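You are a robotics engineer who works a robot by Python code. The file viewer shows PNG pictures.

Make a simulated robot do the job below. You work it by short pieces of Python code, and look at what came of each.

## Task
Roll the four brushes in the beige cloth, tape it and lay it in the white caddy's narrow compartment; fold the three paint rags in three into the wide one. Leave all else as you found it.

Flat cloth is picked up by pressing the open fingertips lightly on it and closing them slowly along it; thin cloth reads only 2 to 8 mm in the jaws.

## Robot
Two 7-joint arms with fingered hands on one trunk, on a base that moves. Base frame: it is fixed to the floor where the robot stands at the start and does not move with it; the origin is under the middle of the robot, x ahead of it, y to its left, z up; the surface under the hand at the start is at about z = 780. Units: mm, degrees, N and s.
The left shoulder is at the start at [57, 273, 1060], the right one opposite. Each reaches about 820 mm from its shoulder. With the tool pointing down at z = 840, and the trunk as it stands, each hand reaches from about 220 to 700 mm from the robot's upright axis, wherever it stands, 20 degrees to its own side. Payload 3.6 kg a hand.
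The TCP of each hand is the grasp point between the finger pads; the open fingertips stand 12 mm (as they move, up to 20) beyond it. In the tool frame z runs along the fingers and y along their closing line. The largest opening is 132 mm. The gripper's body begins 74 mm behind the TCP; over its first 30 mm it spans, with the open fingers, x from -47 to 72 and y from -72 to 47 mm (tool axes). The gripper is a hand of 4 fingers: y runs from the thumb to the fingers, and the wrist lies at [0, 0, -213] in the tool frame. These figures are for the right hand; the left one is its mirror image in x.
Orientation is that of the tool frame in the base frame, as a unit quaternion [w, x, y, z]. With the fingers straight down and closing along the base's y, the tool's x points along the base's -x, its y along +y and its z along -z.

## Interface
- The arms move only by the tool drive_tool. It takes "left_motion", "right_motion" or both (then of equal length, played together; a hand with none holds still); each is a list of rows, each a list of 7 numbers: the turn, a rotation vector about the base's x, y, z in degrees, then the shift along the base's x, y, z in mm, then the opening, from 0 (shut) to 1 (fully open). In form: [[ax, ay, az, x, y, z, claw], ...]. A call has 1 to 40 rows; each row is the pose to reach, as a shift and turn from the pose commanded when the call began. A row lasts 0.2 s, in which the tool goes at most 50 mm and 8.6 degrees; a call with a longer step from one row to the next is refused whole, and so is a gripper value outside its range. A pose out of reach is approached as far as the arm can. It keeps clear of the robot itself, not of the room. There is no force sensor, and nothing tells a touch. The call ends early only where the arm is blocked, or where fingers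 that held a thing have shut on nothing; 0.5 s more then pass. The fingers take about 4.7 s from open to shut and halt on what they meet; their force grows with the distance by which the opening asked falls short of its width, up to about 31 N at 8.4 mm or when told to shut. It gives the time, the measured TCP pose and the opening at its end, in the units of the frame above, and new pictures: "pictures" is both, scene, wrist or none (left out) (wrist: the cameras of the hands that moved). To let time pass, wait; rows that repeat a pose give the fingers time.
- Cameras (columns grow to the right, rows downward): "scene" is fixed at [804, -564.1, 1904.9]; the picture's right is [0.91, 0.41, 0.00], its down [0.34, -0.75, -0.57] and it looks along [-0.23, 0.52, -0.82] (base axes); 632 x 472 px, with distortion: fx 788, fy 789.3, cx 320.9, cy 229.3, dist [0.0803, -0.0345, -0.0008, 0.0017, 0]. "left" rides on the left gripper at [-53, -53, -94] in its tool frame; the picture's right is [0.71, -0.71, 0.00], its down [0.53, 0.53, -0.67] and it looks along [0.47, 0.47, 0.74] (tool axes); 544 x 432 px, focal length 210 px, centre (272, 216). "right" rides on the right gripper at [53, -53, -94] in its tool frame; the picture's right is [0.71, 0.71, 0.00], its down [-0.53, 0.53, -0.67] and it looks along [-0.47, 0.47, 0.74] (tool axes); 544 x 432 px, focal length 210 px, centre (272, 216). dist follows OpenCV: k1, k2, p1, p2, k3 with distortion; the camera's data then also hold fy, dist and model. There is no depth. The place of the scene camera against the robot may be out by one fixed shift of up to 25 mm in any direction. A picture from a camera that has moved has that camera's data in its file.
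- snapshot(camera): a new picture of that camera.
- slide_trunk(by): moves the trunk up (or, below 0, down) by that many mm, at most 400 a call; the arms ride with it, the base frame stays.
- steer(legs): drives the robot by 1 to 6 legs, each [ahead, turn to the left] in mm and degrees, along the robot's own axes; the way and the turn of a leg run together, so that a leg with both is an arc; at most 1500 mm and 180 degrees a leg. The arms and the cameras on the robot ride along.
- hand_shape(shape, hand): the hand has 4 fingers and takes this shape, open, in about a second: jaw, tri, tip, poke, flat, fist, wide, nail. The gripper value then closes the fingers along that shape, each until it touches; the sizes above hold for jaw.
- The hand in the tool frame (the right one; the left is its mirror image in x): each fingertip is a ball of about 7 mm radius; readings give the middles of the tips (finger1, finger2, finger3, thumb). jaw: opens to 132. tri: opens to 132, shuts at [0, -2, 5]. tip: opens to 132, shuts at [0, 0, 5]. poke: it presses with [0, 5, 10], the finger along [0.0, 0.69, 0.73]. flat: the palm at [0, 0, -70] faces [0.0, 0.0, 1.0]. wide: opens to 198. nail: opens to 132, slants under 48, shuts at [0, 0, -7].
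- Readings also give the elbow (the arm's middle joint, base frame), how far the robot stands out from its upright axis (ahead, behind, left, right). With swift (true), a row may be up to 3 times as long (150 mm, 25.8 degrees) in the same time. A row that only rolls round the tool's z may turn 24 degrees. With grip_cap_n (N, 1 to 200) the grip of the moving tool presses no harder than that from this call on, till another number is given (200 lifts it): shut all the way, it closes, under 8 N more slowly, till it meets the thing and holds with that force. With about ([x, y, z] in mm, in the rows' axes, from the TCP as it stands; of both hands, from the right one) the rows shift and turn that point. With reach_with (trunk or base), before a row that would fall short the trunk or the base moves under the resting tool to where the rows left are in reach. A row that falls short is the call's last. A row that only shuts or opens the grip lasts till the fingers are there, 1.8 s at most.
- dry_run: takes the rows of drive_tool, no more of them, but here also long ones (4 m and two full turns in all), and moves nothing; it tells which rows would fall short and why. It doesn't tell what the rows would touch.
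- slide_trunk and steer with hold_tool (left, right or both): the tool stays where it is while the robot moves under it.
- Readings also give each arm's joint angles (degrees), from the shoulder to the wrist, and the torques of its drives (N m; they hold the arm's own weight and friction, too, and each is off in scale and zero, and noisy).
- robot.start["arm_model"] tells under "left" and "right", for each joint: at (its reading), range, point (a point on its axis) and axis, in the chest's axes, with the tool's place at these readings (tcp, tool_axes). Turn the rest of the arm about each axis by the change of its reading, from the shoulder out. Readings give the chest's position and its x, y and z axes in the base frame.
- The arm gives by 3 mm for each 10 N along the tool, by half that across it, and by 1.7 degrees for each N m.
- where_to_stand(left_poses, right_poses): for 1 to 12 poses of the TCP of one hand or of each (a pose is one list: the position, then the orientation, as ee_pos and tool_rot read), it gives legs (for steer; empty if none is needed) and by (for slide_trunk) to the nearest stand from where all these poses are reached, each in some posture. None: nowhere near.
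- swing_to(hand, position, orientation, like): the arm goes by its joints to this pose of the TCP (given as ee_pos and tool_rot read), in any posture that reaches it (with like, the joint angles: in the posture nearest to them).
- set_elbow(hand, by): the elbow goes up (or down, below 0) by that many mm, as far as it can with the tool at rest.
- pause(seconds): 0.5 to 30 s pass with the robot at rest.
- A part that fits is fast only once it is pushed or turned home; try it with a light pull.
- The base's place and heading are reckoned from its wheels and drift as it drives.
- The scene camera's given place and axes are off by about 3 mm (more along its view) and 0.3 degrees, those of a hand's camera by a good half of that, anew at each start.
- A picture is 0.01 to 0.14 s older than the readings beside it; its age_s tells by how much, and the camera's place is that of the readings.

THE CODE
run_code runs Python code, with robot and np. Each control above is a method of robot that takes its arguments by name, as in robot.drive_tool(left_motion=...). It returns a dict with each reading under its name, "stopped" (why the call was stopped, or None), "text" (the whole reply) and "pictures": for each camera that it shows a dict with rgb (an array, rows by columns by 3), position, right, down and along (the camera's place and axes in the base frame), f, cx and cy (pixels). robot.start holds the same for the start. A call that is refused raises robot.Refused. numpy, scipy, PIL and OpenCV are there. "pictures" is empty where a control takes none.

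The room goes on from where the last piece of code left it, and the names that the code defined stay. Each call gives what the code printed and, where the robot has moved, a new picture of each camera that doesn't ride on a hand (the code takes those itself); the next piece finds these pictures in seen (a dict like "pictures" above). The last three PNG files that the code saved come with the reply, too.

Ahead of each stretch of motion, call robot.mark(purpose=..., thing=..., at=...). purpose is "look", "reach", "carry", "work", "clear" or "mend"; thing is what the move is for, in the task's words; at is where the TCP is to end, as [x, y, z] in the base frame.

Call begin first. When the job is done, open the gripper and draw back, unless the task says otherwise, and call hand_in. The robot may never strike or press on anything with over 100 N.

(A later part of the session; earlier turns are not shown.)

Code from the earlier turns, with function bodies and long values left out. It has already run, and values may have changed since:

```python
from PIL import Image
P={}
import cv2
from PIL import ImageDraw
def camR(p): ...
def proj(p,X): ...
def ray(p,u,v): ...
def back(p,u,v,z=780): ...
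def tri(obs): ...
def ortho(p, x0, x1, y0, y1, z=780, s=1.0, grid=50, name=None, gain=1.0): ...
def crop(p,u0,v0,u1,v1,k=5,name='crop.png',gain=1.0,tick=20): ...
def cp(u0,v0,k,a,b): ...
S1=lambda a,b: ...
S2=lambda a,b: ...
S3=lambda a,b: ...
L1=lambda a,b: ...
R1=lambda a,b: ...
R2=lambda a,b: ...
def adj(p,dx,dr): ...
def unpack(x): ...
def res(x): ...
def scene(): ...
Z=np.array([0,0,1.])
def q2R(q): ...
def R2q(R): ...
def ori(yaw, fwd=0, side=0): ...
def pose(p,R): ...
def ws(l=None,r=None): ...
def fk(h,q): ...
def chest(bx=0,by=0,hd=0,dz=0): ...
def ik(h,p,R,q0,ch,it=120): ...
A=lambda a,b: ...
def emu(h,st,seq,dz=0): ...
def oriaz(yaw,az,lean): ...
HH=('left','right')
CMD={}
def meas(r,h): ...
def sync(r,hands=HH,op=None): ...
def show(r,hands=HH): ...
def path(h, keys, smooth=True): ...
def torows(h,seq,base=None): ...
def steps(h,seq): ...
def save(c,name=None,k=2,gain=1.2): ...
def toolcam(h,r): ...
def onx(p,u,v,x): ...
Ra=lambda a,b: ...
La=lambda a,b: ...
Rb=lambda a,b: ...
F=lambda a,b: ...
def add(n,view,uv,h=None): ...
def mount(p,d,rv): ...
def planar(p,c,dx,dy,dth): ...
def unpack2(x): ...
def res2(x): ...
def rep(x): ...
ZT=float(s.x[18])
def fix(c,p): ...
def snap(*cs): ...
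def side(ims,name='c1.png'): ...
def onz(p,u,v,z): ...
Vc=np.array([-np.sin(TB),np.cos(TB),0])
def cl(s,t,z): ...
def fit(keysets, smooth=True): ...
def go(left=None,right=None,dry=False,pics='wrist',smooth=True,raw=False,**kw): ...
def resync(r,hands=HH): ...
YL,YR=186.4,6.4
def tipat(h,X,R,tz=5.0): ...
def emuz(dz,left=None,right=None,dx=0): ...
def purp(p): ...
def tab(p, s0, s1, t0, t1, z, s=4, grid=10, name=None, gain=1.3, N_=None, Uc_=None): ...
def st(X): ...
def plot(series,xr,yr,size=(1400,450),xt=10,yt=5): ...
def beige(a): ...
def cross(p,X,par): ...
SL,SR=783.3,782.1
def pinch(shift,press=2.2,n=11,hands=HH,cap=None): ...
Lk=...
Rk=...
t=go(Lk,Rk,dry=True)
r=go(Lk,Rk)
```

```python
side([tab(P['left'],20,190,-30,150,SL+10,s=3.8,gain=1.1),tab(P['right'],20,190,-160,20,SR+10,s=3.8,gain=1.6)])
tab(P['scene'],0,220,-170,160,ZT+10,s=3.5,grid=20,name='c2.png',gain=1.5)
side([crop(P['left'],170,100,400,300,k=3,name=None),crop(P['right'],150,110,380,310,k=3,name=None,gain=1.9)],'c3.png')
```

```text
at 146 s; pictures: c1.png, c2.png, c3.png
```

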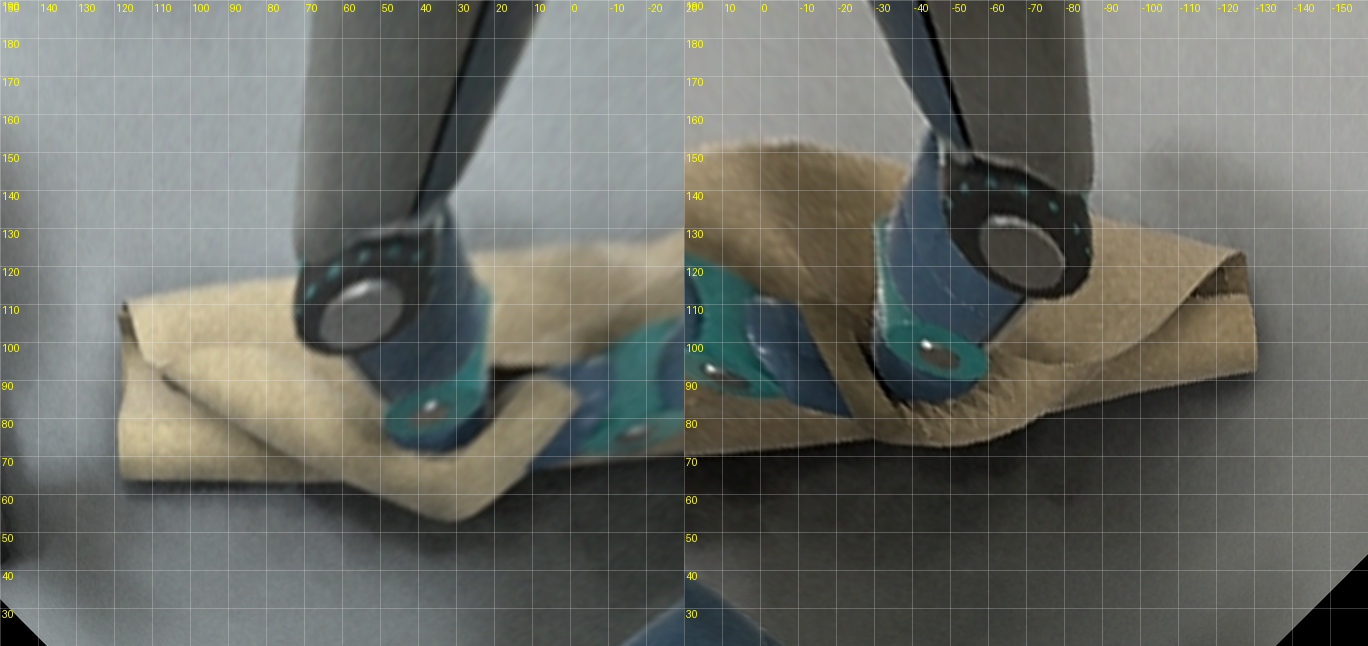

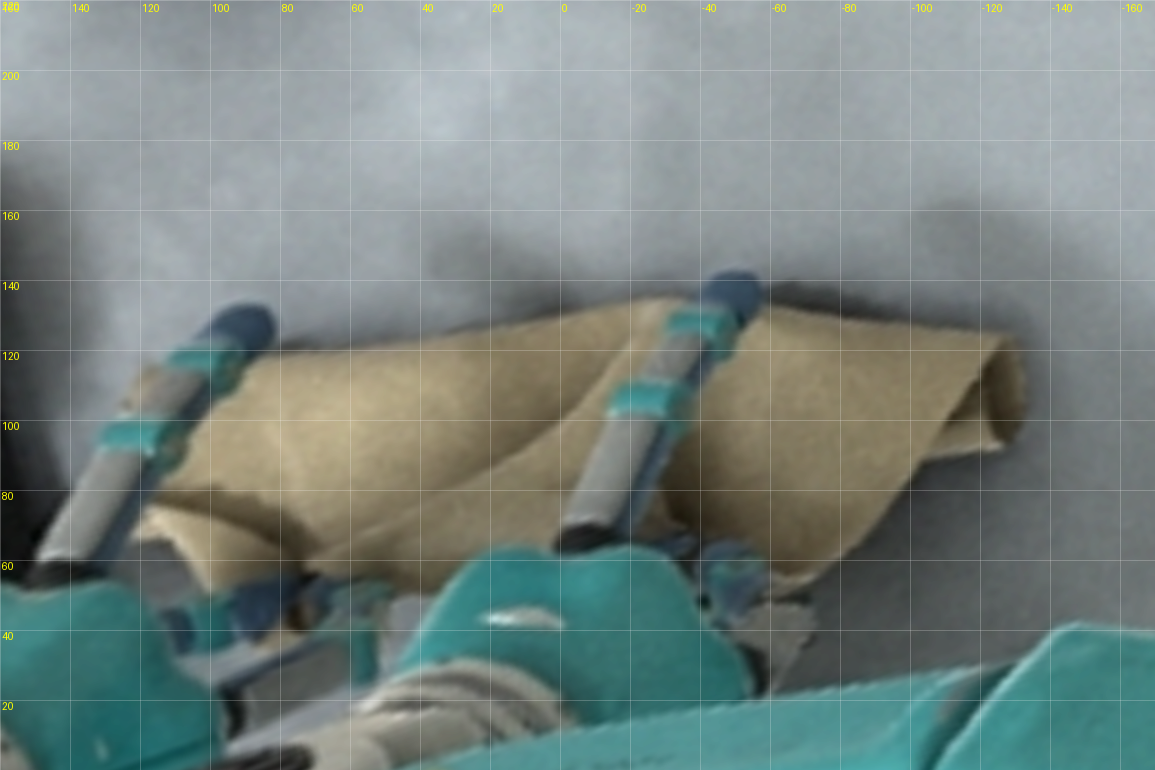

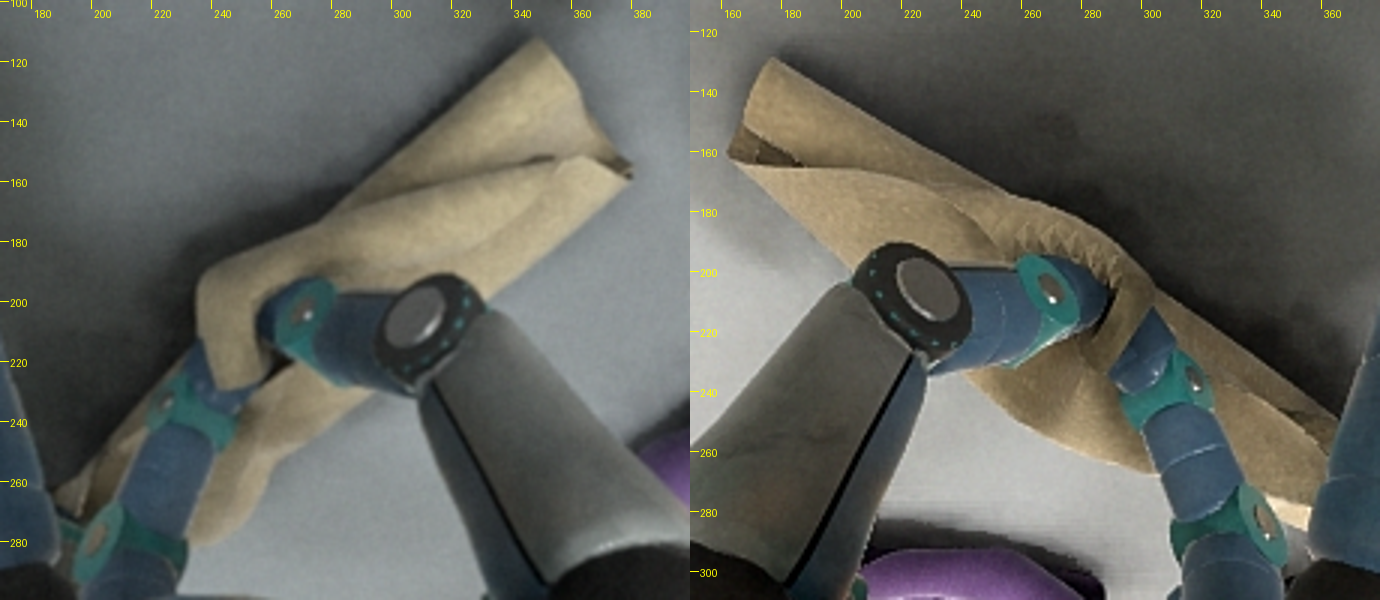

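```python
robot.mark(purpose='work',thing='beige cloth',at=list(cl(40,-80,796)))
Lk=[(3,cl(38,67,812),None,None),(3,cl(29,69,SL+13.5),None,None)]
Rk=[(3,cl(51,-78,810),None,None),(3,cl(42,-80,SR+13.5),None,None)]
t=go(Lk,Rk,dry=True); assert 'fall short' not in t
r=go(Lk,Rk)
if r['stopped']: resync(r)
snap(); side([crop(P['left'],170,100,400,300,k=3,name=None),crop(P['right'],150,110,380,310,k=3,name=None,gain=1.9)],'c3.png')
tab(P['scene'],0,220,-170,160,ZT+10,s=3.5,grid=20,name='c2.png',gain=1.5)
```

```text
6 rows {'left': (np.float64(9.8), np.float64(0.0)), 'right': (np.float64(9.0), np.float64(0.0))}
every row is in reach
left fingertips at the last pose, as now bent (base frame): [[361.0, 75.0, 781.0], [438.0, 65.0, 791.0], [510.0, 92.0, 802.0], [436.0, 78.0, 793.0]]
right fingertips at the last pose, as now bent (base frame): [[391.0, -71.0, 780.0], [463.0, -44.0, 791.0], [539.0, -55.0, 801.0], [464.0, -57.0, 795.0]]
t 147.9 stopped None
left pos [435.1  83.  795.7] d [-0.  -0.1 -1.1] rot err [-0.3  0.2 -0.3] w 8.6 q [ 161.   21. -127.  122.  -40.   29.  168.] tq [8.46, 5.34, 0.54, -2.75, 0.07, 0.12, 0.19]
   tips [[-75.9, 0.5, 3.8], [-0.1, 17.8, 3.8], [75.8, -0.4, 4.2], [-0.5, 5.5, 2.1]]
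right pos [464.5 -62.7 794.5] d [-0.2  0.8 -1.1] rot err [0.  0.2 0. ] w 9.8 q [109.  54. -82. 136.  94. -80.  18.] tq [13.45, 4.16, 2.5, -0.91, 0.05, -0.14, 0.05]
   tips [[75.7, -0.1, 3.1], [0.3, 17.6, 4.0], [-76.1, 0.4, 4.2], [-0.2, 5.8, 0.9]]
at 148 s; pictures: scene, c3.png, c2.png
```

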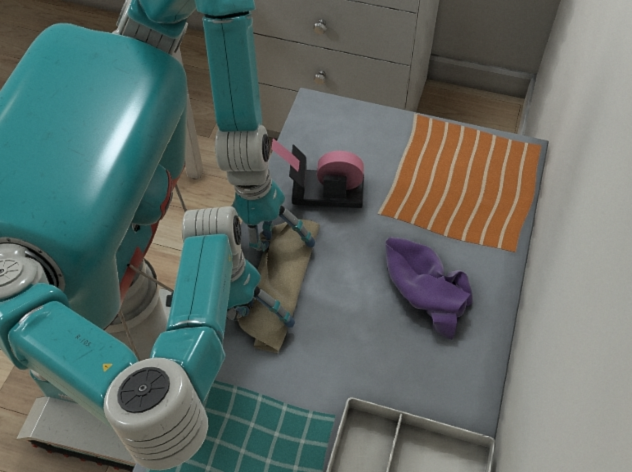

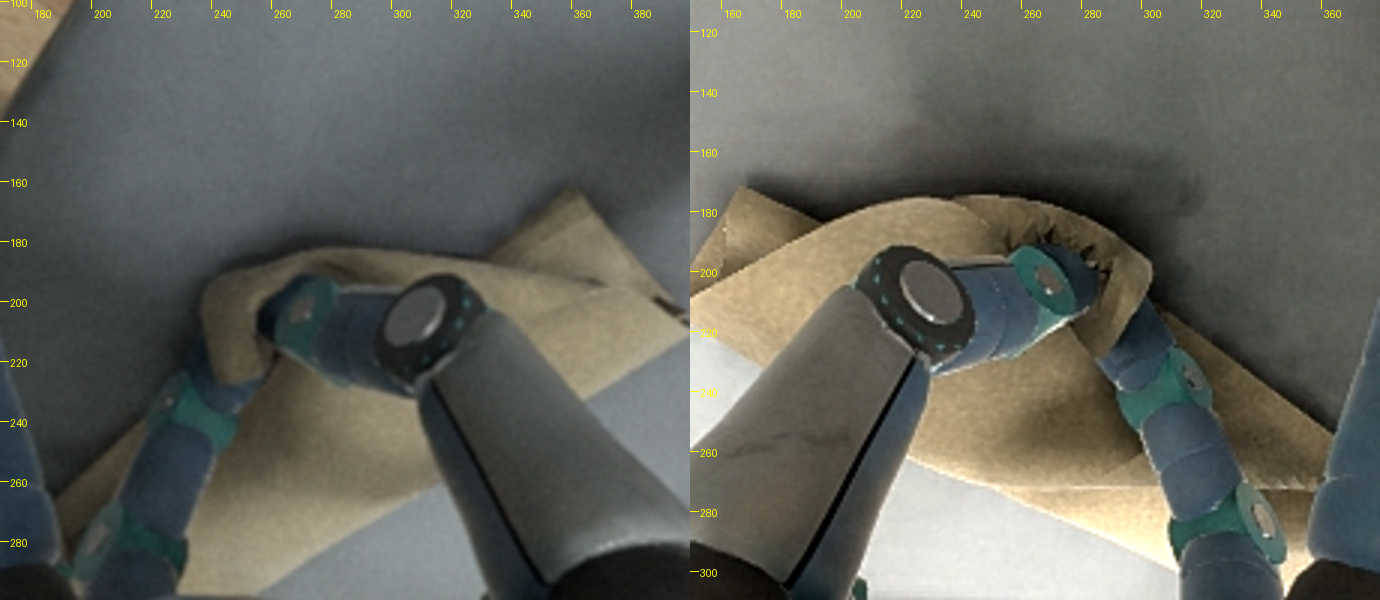

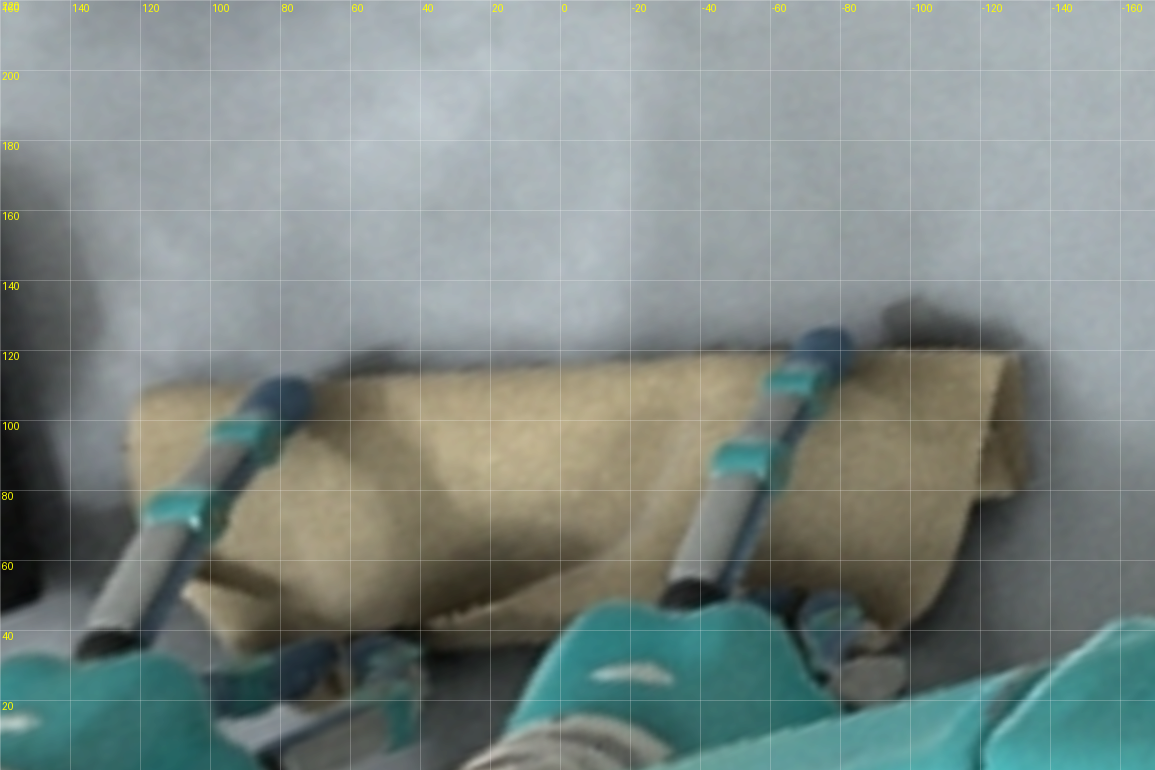

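```python
robot.mark(purpose='clear',thing='beige cloth',at=list(cl(40,-94,825)))
Lk=[(3,cl(28,69,SL+13.5),None,0.16),(7,cl(25,83,SL+13.3),None,0.38),(3,cl(25,80,SL+45),None,None)]
Rk=[(3,cl(41,-80,SR+13.5),None,0.16),(7,cl(38,-95,SR+13.3),None,0.38),(3,cl(38,-92,SR+45),None,None)]
r=go(Lk,Rk,smooth=False)
if r['stopped']: resync(r)
snap(); side([crop(P['left'],150,80,400,310,k=3,name=None),crop(P['right'],140,90,390,320,k=3,name=None,gain=1.7)],'c3.png')
tab(P['scene'],-20,180,-170,160,ZT+5,s=3.5,grid=20,name='c2.png',gain=1.5)
side([tab(P['left'],-20,150,-30,150,SL+3,s=3.8,gain=1.1),tab(P['right'],-20,150,-160,20,SR+3,s=3.8,gain=1.6)])
```

```text
t 151.8 stopped None
left pos [430.   93.5 827.2] d [ 0.1 -0.1 -1.1] rot err [ 0.1 -0.3 -0.3] w 48.4 q [ 164.   26. -126.  124.  -38.   34.  165.] tq [7.54, 4.91, 0.96, -3.39, 0.07, -0.07, 0.15]
   tips [[-96.5, -0.3, -9.4], [-0.4, 32.2, 4.9], [96.0, 0.1, -9.3], [-0.3, -30.7, 5.8]]
right pos [462.6 -75.9 826. ] d [ 0.6 -0.  -1.1] rot err [0.  0.2 0. ] w 51.5 q [112.  58. -78. 138. 100. -82.  16.] tq [12.34, 3.08, 2.94, -1.11, -0.02, -0.04, 0.08]
   tips [[95.7, 0.0, -8.3], [0.0, 32.0, 5.0], [-96.4, -0.7, -9.0], [0.1, -32.5, 5.2]]
at 152 s; pictures: scene, c3.png, c2.png, c1.png
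```

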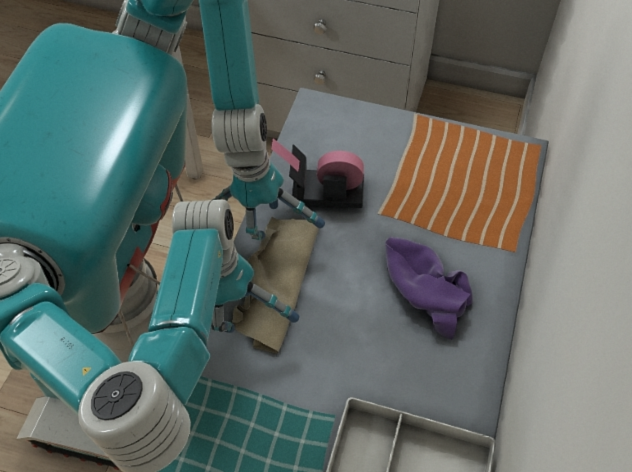

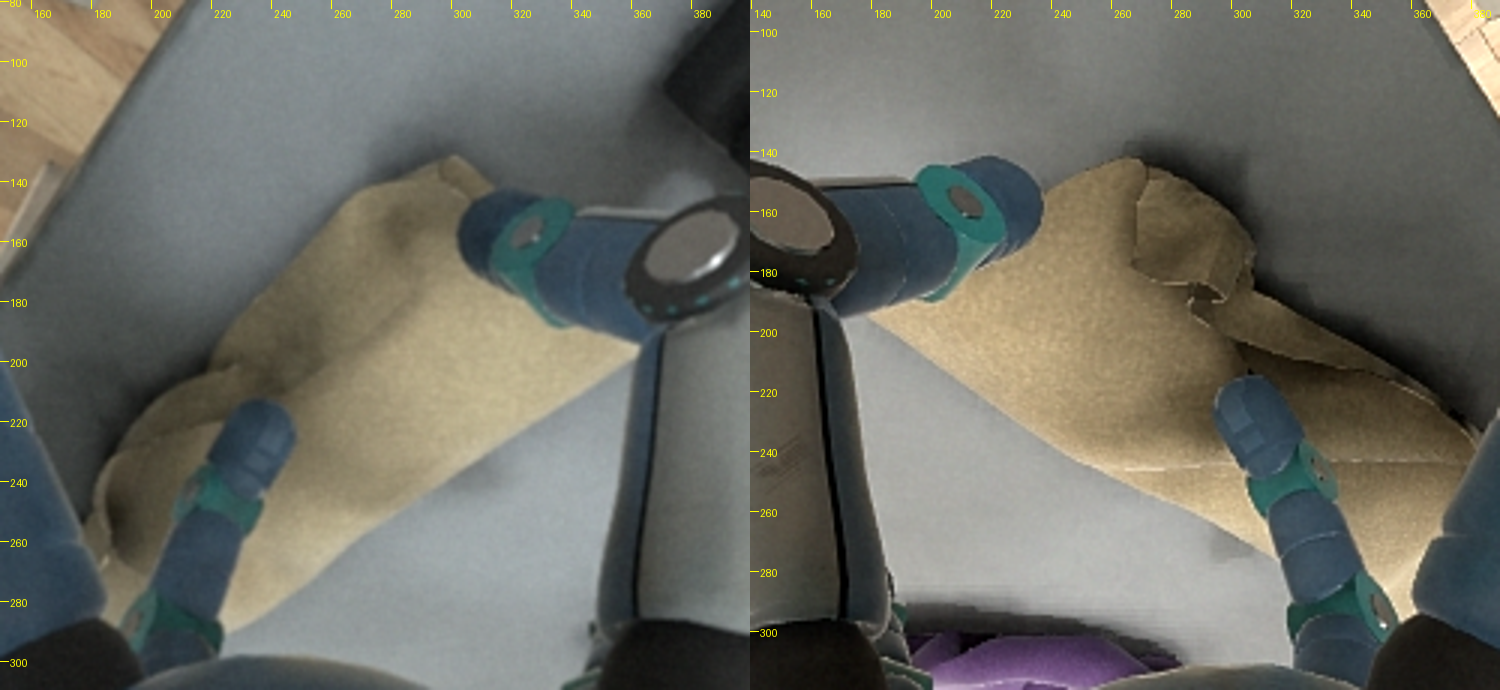

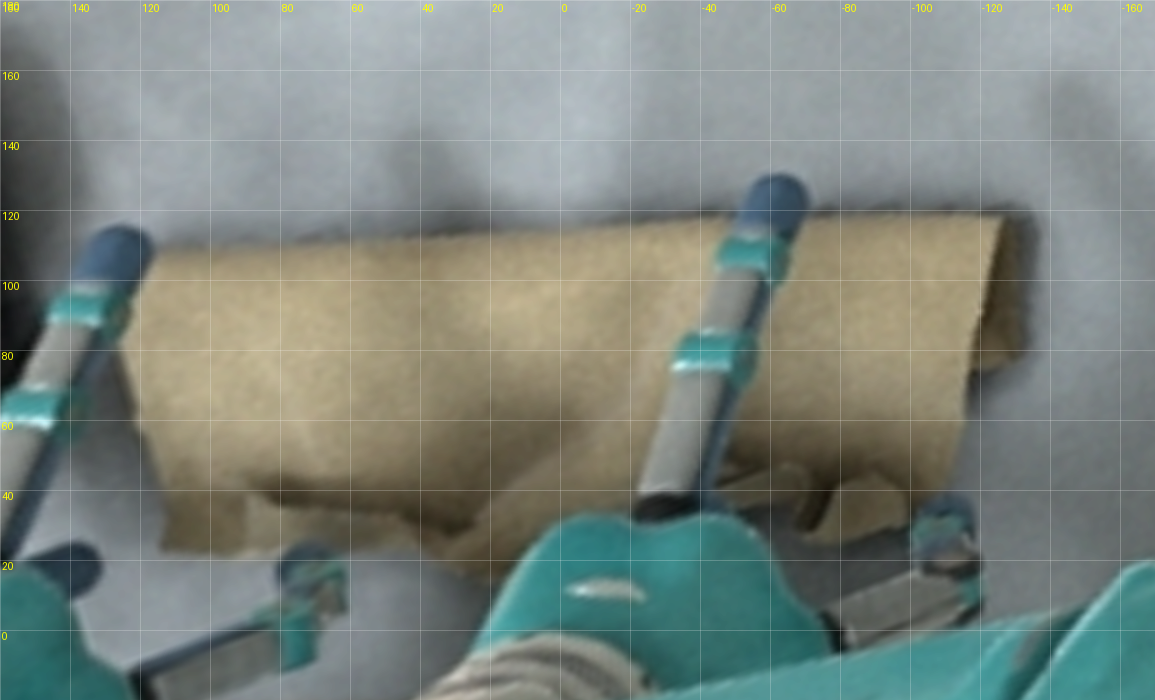

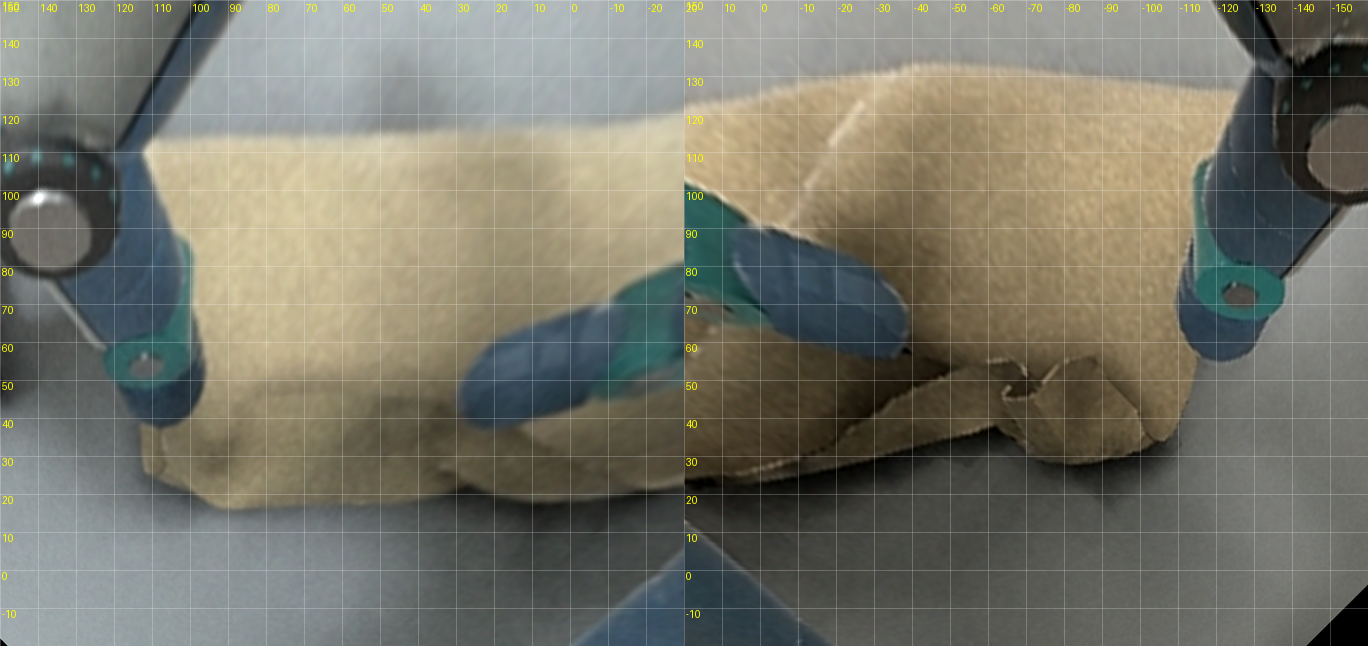

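```python
def avg(c,n=4):
    ps=[fix(c,robot.snapshot(camera=c)['pictures'][c]) for _ in range(n)]; p=dict(ps[0]); p['rgb']=np.mean([q['rgb'] for q in ps],0).astype(np.uint8); P[c]=p; return p
def enh(p,u0,v0,u1,v1,k=5,name=None):
    a=p['rgb'][v0:v1,u0:u1]; a=cv2.resize(a,None,fx=k,fy=k,interpolation=cv2.INTER_CUBIC)
    l=cv2.cvtColor(a,cv2.COLOR_RGB2LAB); l[...,0]=cv2.createCLAHE(3.0,(3,3)).apply(l[...,0]); I=Image.fromarray(cv2.cvtColor(l,cv2.COLOR_LAB2RGB))
    d=ImageDraw.Draw(I)
    for u in range(int(np.ceil(u0/20))*20,u1,20): d.text(((u-u0)*k,0),'|%d'%u,fill='yellow')
    for v in range(int(np.ceil(v0/20))*20,v1,20): d.text((0,(v-v0)*k-4),'-%d'%v,fill='yellow')
    if name: I.save(name)
    return I
for c in('scene','left','right'): avg(c)
enh(P['scene'],220,205,330,360,k=6,name='c1.png'); enh(P['left'],170,120,370,300,k=5,name='c2.png'); enh(P['right'],200,125,400,290,k=5,name='c3.png')
```

```text
at 152 s; pictures: c1.png, c2.png, c3.png
```

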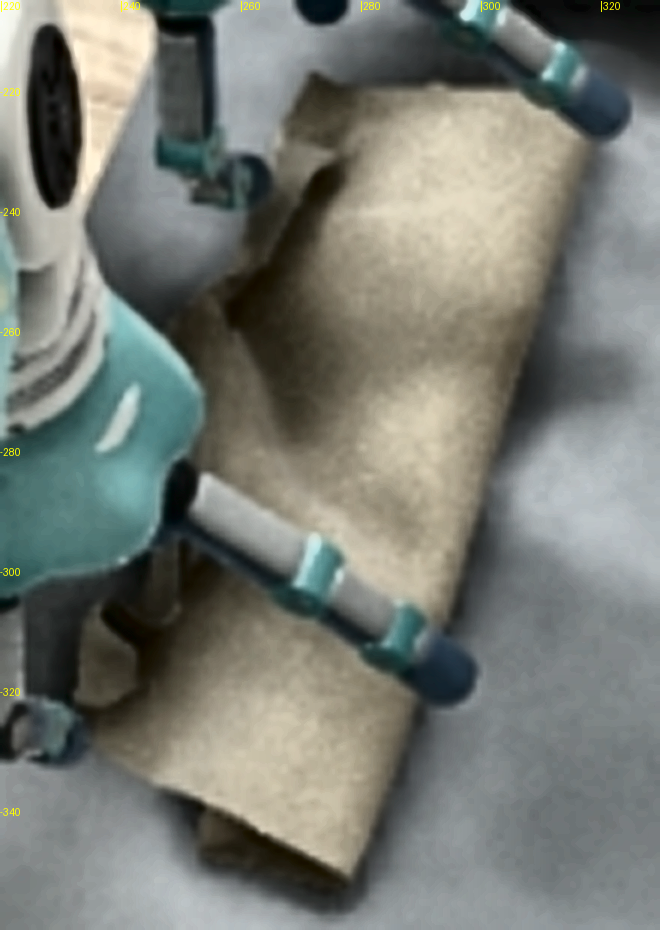

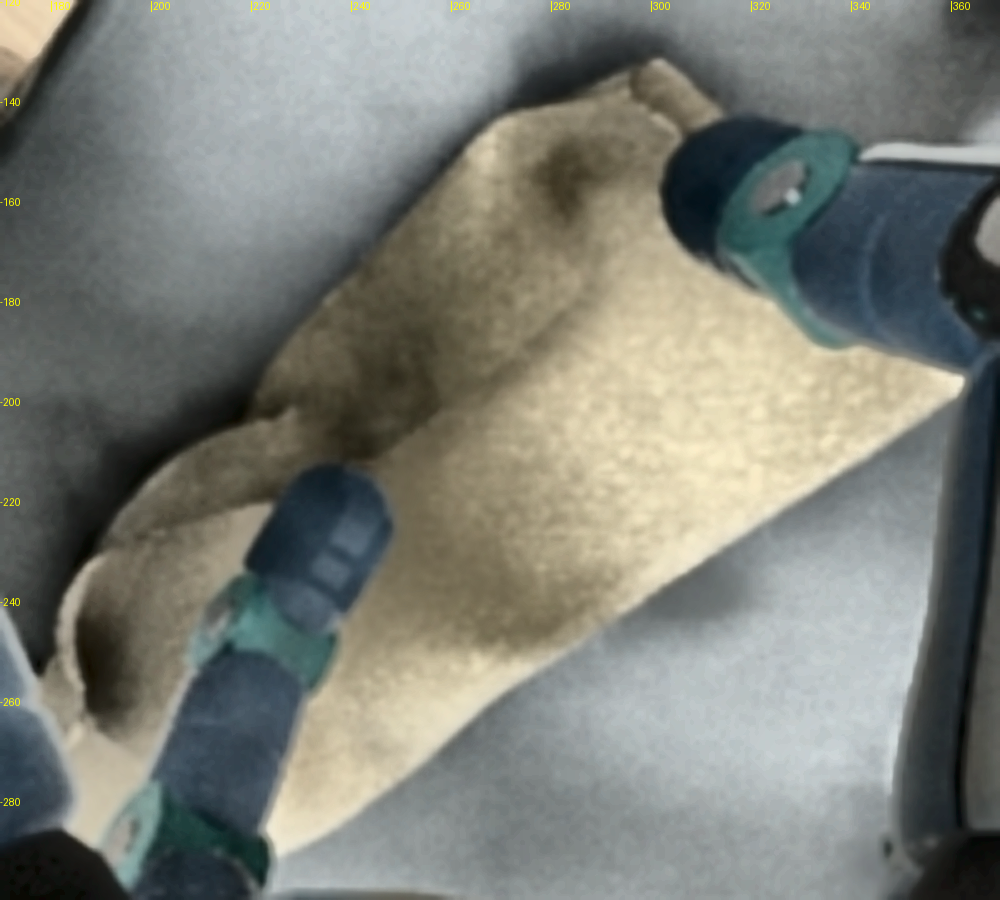

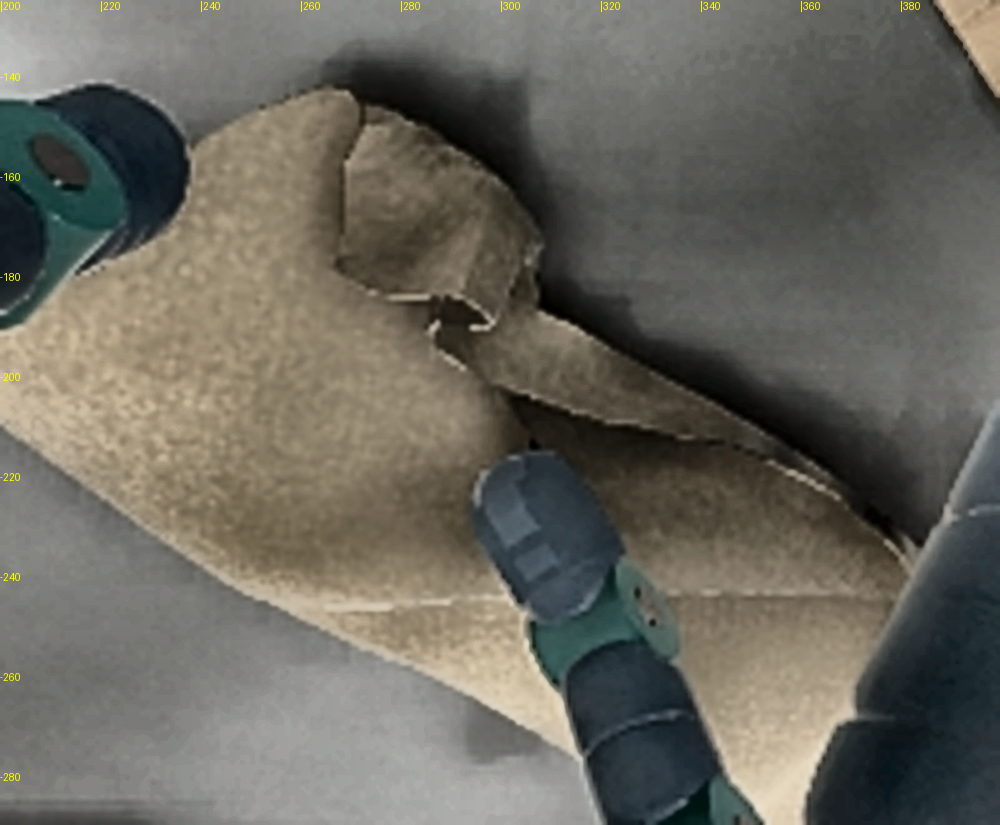

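```python
RL,RR_=ori(YL,8,-0.3),ori(YR,7,0)
Lk=[(4,tipat('left',cl(52,64,SL+30),RL),RL,0.2),(2,tipat('left',cl(50,63,SL+10.5),RL),None,None),(5,tipat('left',cl(26,69,SL+10),RL),None,0.29),(5,tipat('left',cl(1,77,SL+9),RL),None,0.4),(3,tipat('left',cl(3,77,SL+40),RL),None,None)]
Rk=[(4,tipat('right',cl(63,-66,SR+30),RR_),RR_,0.18),(2,tipat('right',cl(61,-66,SR+10.5),RR_),None,None),(5,tipat('right',cl(36,-75,SR+10),RR_),None,0.3),(5,tipat('right',cl(11,-85,SR+9),RR_),None,0.43),(3,tipat('right',cl(14,-85,SR+40),RR_),None,None)]
t=go(Lk,Rk,dry=True); assert 'fall short' not in t
robot.mark(purpose='work',thing='beige cloth',at=list(cl(11,-85,796)))
r=go(Lk,Rk)
if r['stopped']: resync(r)
for c in('scene','left','right'): avg(c,2)
enh(P['scene'],205,205,330,360,k=6,name='c1.png'); side([enh(P['left'],150,110,400,320,k=3),enh(P['right'],140,110,390,320,k=3)],'c2.png')
side([tab(P['left'],-20,150,-30,150,SL+3,s=3.8,gain=1.1),tab(P['right'],-20,150,-160,20,SR+3,s=3.8,gain=1.6)],'c3.png')
```

```text
19 rows {'left': (np.float64(14.5), np.float64(0.1)), 'right': (np.float64(14.5), np.float64(0.3))}
every row is in reach
left fingertips at the last pose, as now bent (base frame): [[312.0, 77.0, 823.0], [412.0, 56.0, 823.0], [501.0, 98.0, 850.0], [405.0, 119.0, 822.0]]
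right fingertips at the last pose, as now bent (base frame): [[340.0, -82.0, 824.0], [433.0, -40.0, 822.0], [529.0, -61.0, 848.0], [440.0, -104.0, 822.0]]
t 156.1 stopped None
left pos [407.5  88.3 827.9] d [ 0.1  0.4 -1.4] rot err [ 0.4 -0.2 -0.3] w 53.8 q [ 166.   26. -124.  127.  -37.   32.  168.] tq [6.84, 4.26, 0.74, -3.31, 0.05, -0.04, 0.15]
   tips [[-96.5, -0.3, -9.4], [1.2, 32.8, 4.8], [96.0, 0.1, -9.3], [-0.1, -32.0, 4.9]]
right pos [436.5 -72.1 826.6] d [ 0.3 -0.1 -1.2] rot err [-0.1 -0.1  0. ] w 56.6 q [113.  56. -77. 140. 102. -81.  21.] tq [11.89, 3.11, 2.73, -1.3, -0.05, -0.05, -0.01]
   tips [[91.9, 0.0, -6.0], [0.2, 35.3, 4.8], [-89.9, 0.1, -4.1], [-0.2, -35.4, 5.1]]
at 156 s; pictures: scene, c1.png, c2.png, c3.png
```

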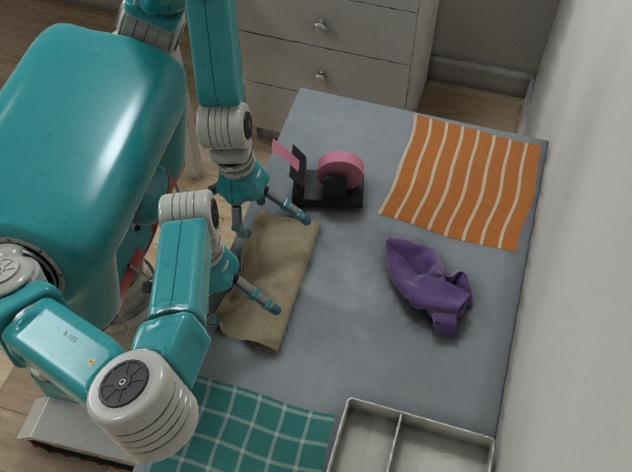

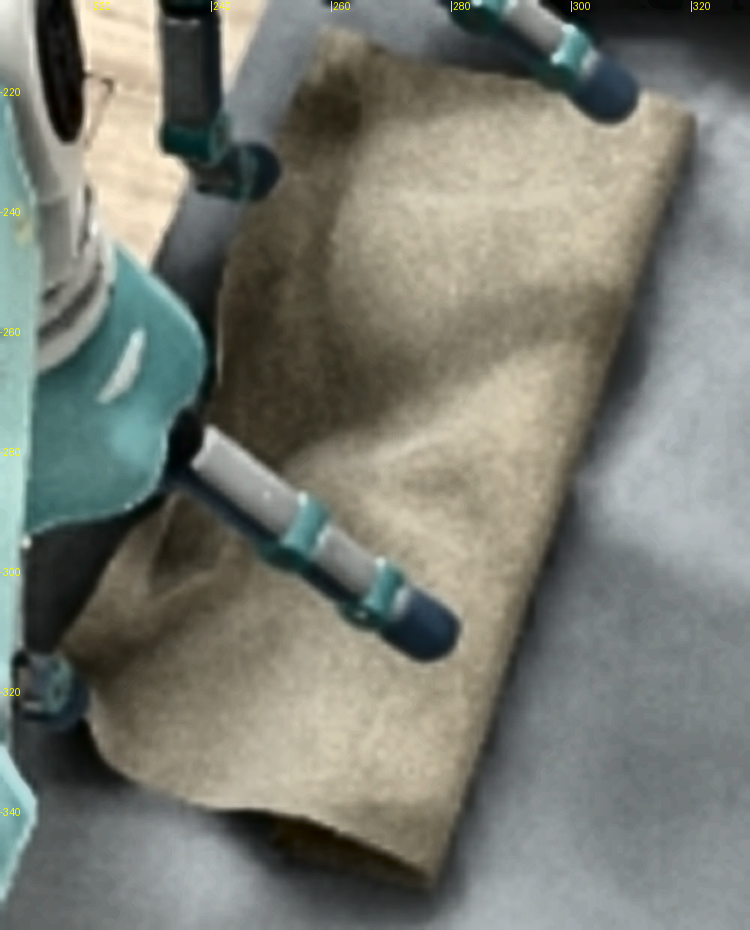

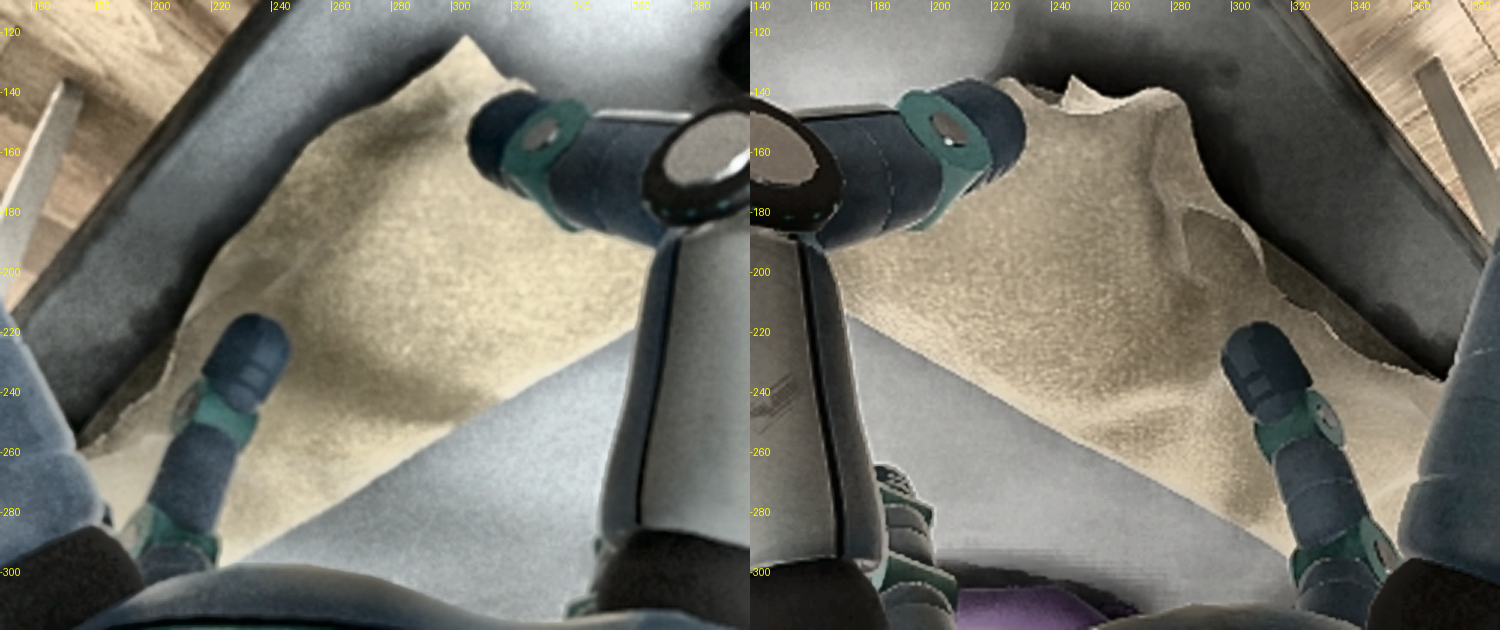

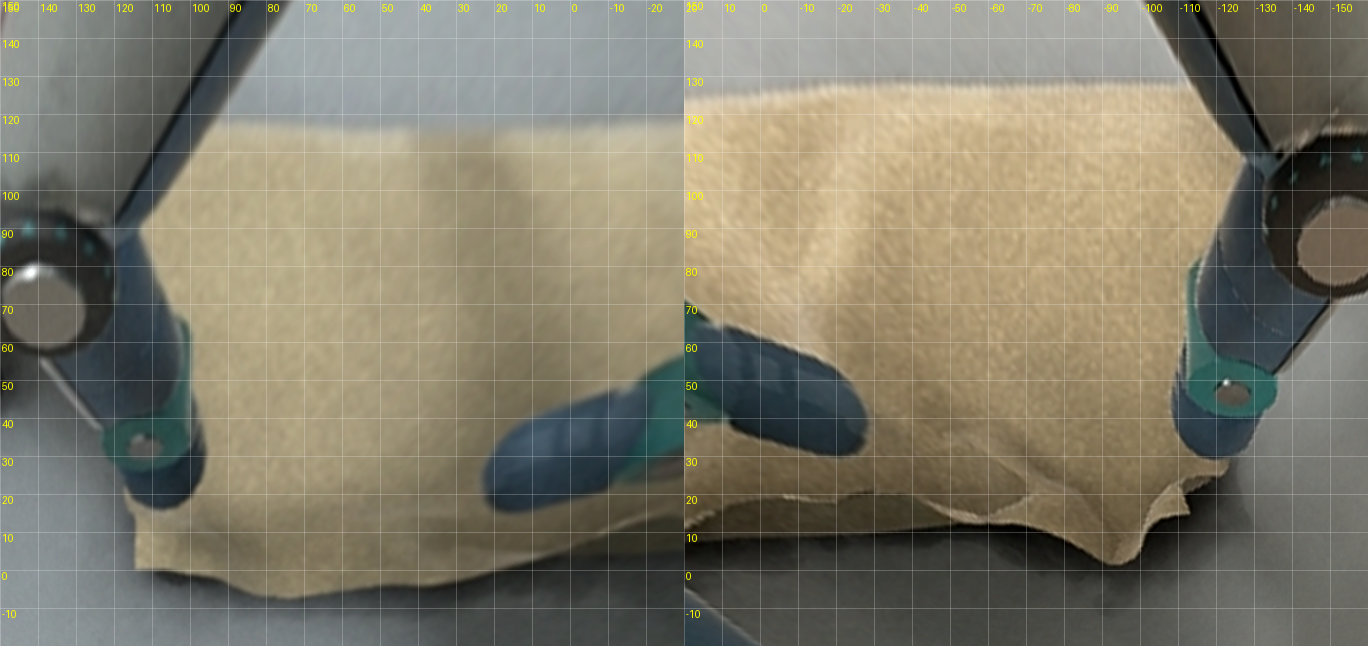

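```python
RL,RR_=ori(YL,3,-0.3),ori(YR,3,0)
OF={'left':np.array([0,-0.2,1.3]),'right':np.array([-0.3,0,1.1])}
Lk=[(5,tipat('left',cl(68,62,SL+42),RL),RL,0.25),(4,tipat('left',cl(72,60,SL+7+11),RL),None,0.22)]
Rk=[(5,tipat('right',cl(76,-64,SR+42),RR_),RR_,0.28),(4,tipat('right',cl(80,-62,SR+7+11),RR_),None,0.27)]
t=go(Lk,Rk,dry=True); assert 'fall short' not in t
robot.mark(purpose='reach',thing='beige cloth',at=list(cl(80,-62,805)))
r=go(Lk,Rk)
if r['stopped']: resync(r)
snap(); side([enh(P['left'],150,90,400,320,k=3),enh(P['right'],140,90,390,320,k=3)],'c2.png')
```

```text
9 rows {'left': (np.float64(19.8), np.float64(1.0)), 'right': (np.float64(19.4), np.float64(0.8))}
every row is in reach
left fingertips at the last pose, as now bent (base frame): [[383.0, 68.0, 810.0], [482.0, 46.0, 801.0], [573.0, 90.0, 820.0], [475.0, 112.0, 801.0]]
right fingertips at the last pose, as now bent (base frame): [[408.0, -51.0, 806.0], [496.0, -6.0, 800.0], [589.0, -31.0, 814.0], [504.0, -76.0, 800.0]]
t 158.4 stopped None
left pos [478.1  78.8 806.3] d [-0.5  0.1 -1.3] rot err [-0.  -0.1 -0.2] w 29.2 q [ 152.   24. -125.  110.  -36.   41.  158.] tq [10.19, 6.23, 1.63, -2.82, 0.1, 0.04, 0.15]
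   tips [[-92.8, 0.0, -6.0], [-0.1, 20.5, 4.5], [92.5, -0.9, -5.9], [0.1, -20.1, 5.3]]
right pos [499.8 -41.  805.6] d [-0.1  0.4 -0.6] rot err [ 0.1 -0.3 -0.1] w 35.5 q [108.  52. -81. 124. 100. -81.   8.] tq [13.74, 3.41, 3.33, -0.44, 0.0, 0.1, 0.02]
   tips [[91.9, 0.0, -6.0], [0.0, 23.7, 5.6], [-92.6, 0.0, -6.4], [-0.2, -24.5, 5.2]]
at 158 s; pictures: scene, c2.png
```

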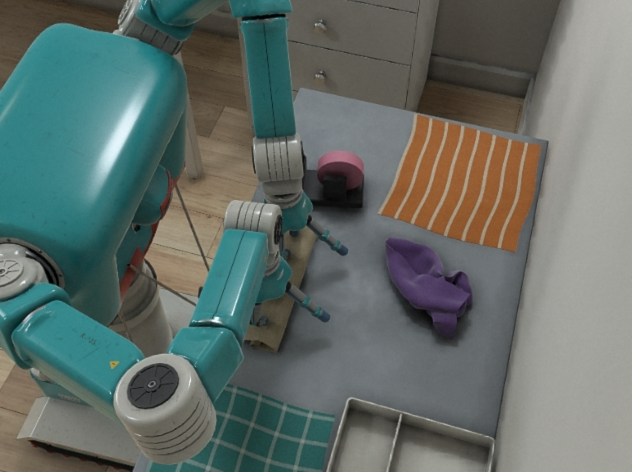

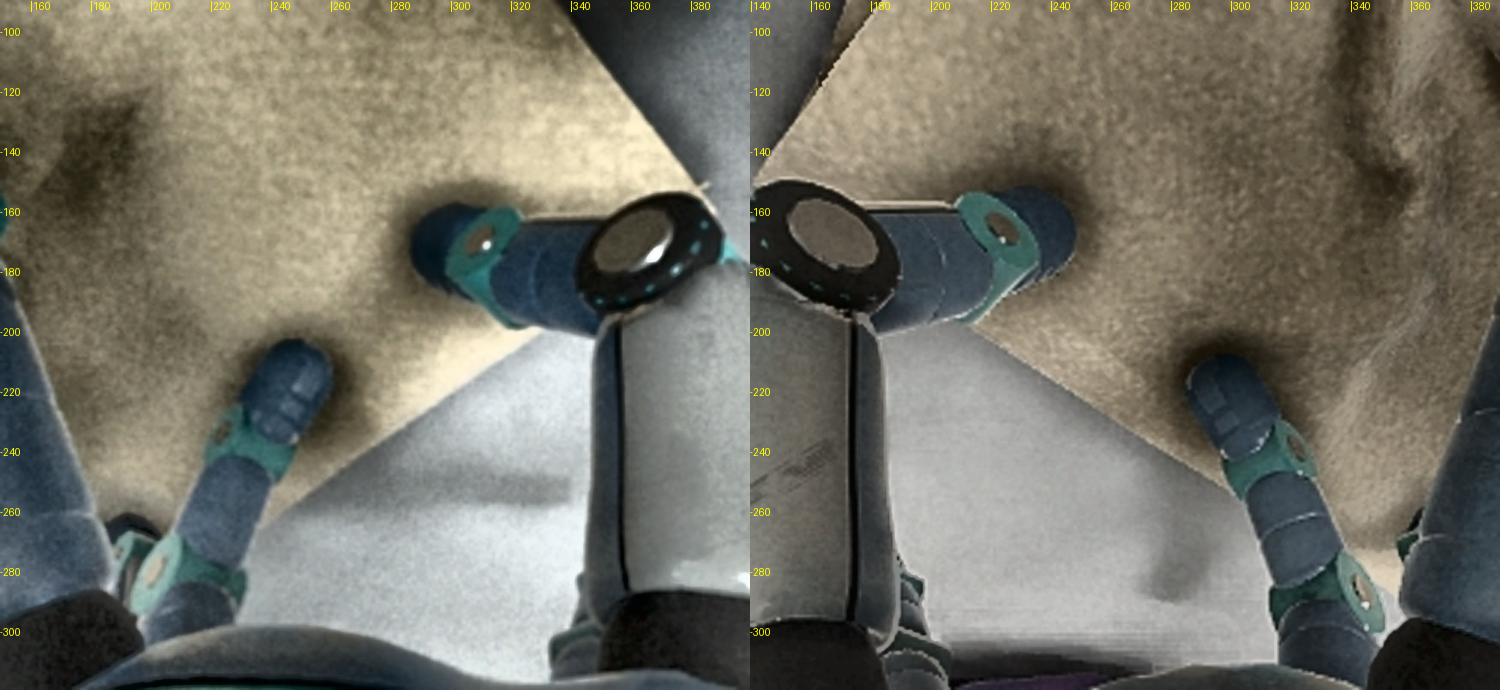

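```python
robot.mark(purpose='work',thing='beige cloth',at=list(cl(115,-62,803)))
Lk=[(1,tipat('left',cl(72,60,SL+7+8.3),RL),None,None),(8,tipat('left',cl(107,60,SL+7+8.3),RL),None,None)]
Rk=[(1,tipat('right',cl(80,-62,SR+7+9),RR_),None,None),(8,tipat('right',cl(115,-62,SR+7+9),RR_),None,None)]
r=go(Lk,Rk,smooth=False)
if r['stopped']: resync(r)
snap(); save('left',gain=1.1); save('right',gain=1.5)
tab(P['scene'],-20,200,-170,160,ZT+5,s=3.5,grid=20,name='c2.png',gain=1.5)
```

```text
t 160.7 stopped None
left pos [512.4  82.1 806.5] d [-1.  -0.5  1.6] rot err [-0.  -0.2  0. ] w 27.7 q [ 148.   24. -126.  103.  -36.   45.  154.] tq [9.5, 4.03, 0.87, -2.72, -0.02, -0.08, 0.15]
   tips [[-92.5, -0.6, -5.4], [0.6, 20.6, 6.2], [90.0, 0.1, -3.8], [0.3, -21.2, 6.2]]
right pos [533.3 -37.1 805.3] d [-1.3  0.4  1.1] rot err [ 0.2 -0.3  0. ] w 35.1 q [108.  52. -82. 117. 100. -81.   1.] tq [12.57, 3.57, 2.18, -0.88, -0.16, 0.0, 0.04]
   tips [[91.9, 0.0, -6.0], [0.0, 23.7, 5.6], [-92.0, -0.8, -6.1], [-0.2, -24.5, 5.2]]
at 161 s; pictures: scene, left.png, right.png, c2.png
```

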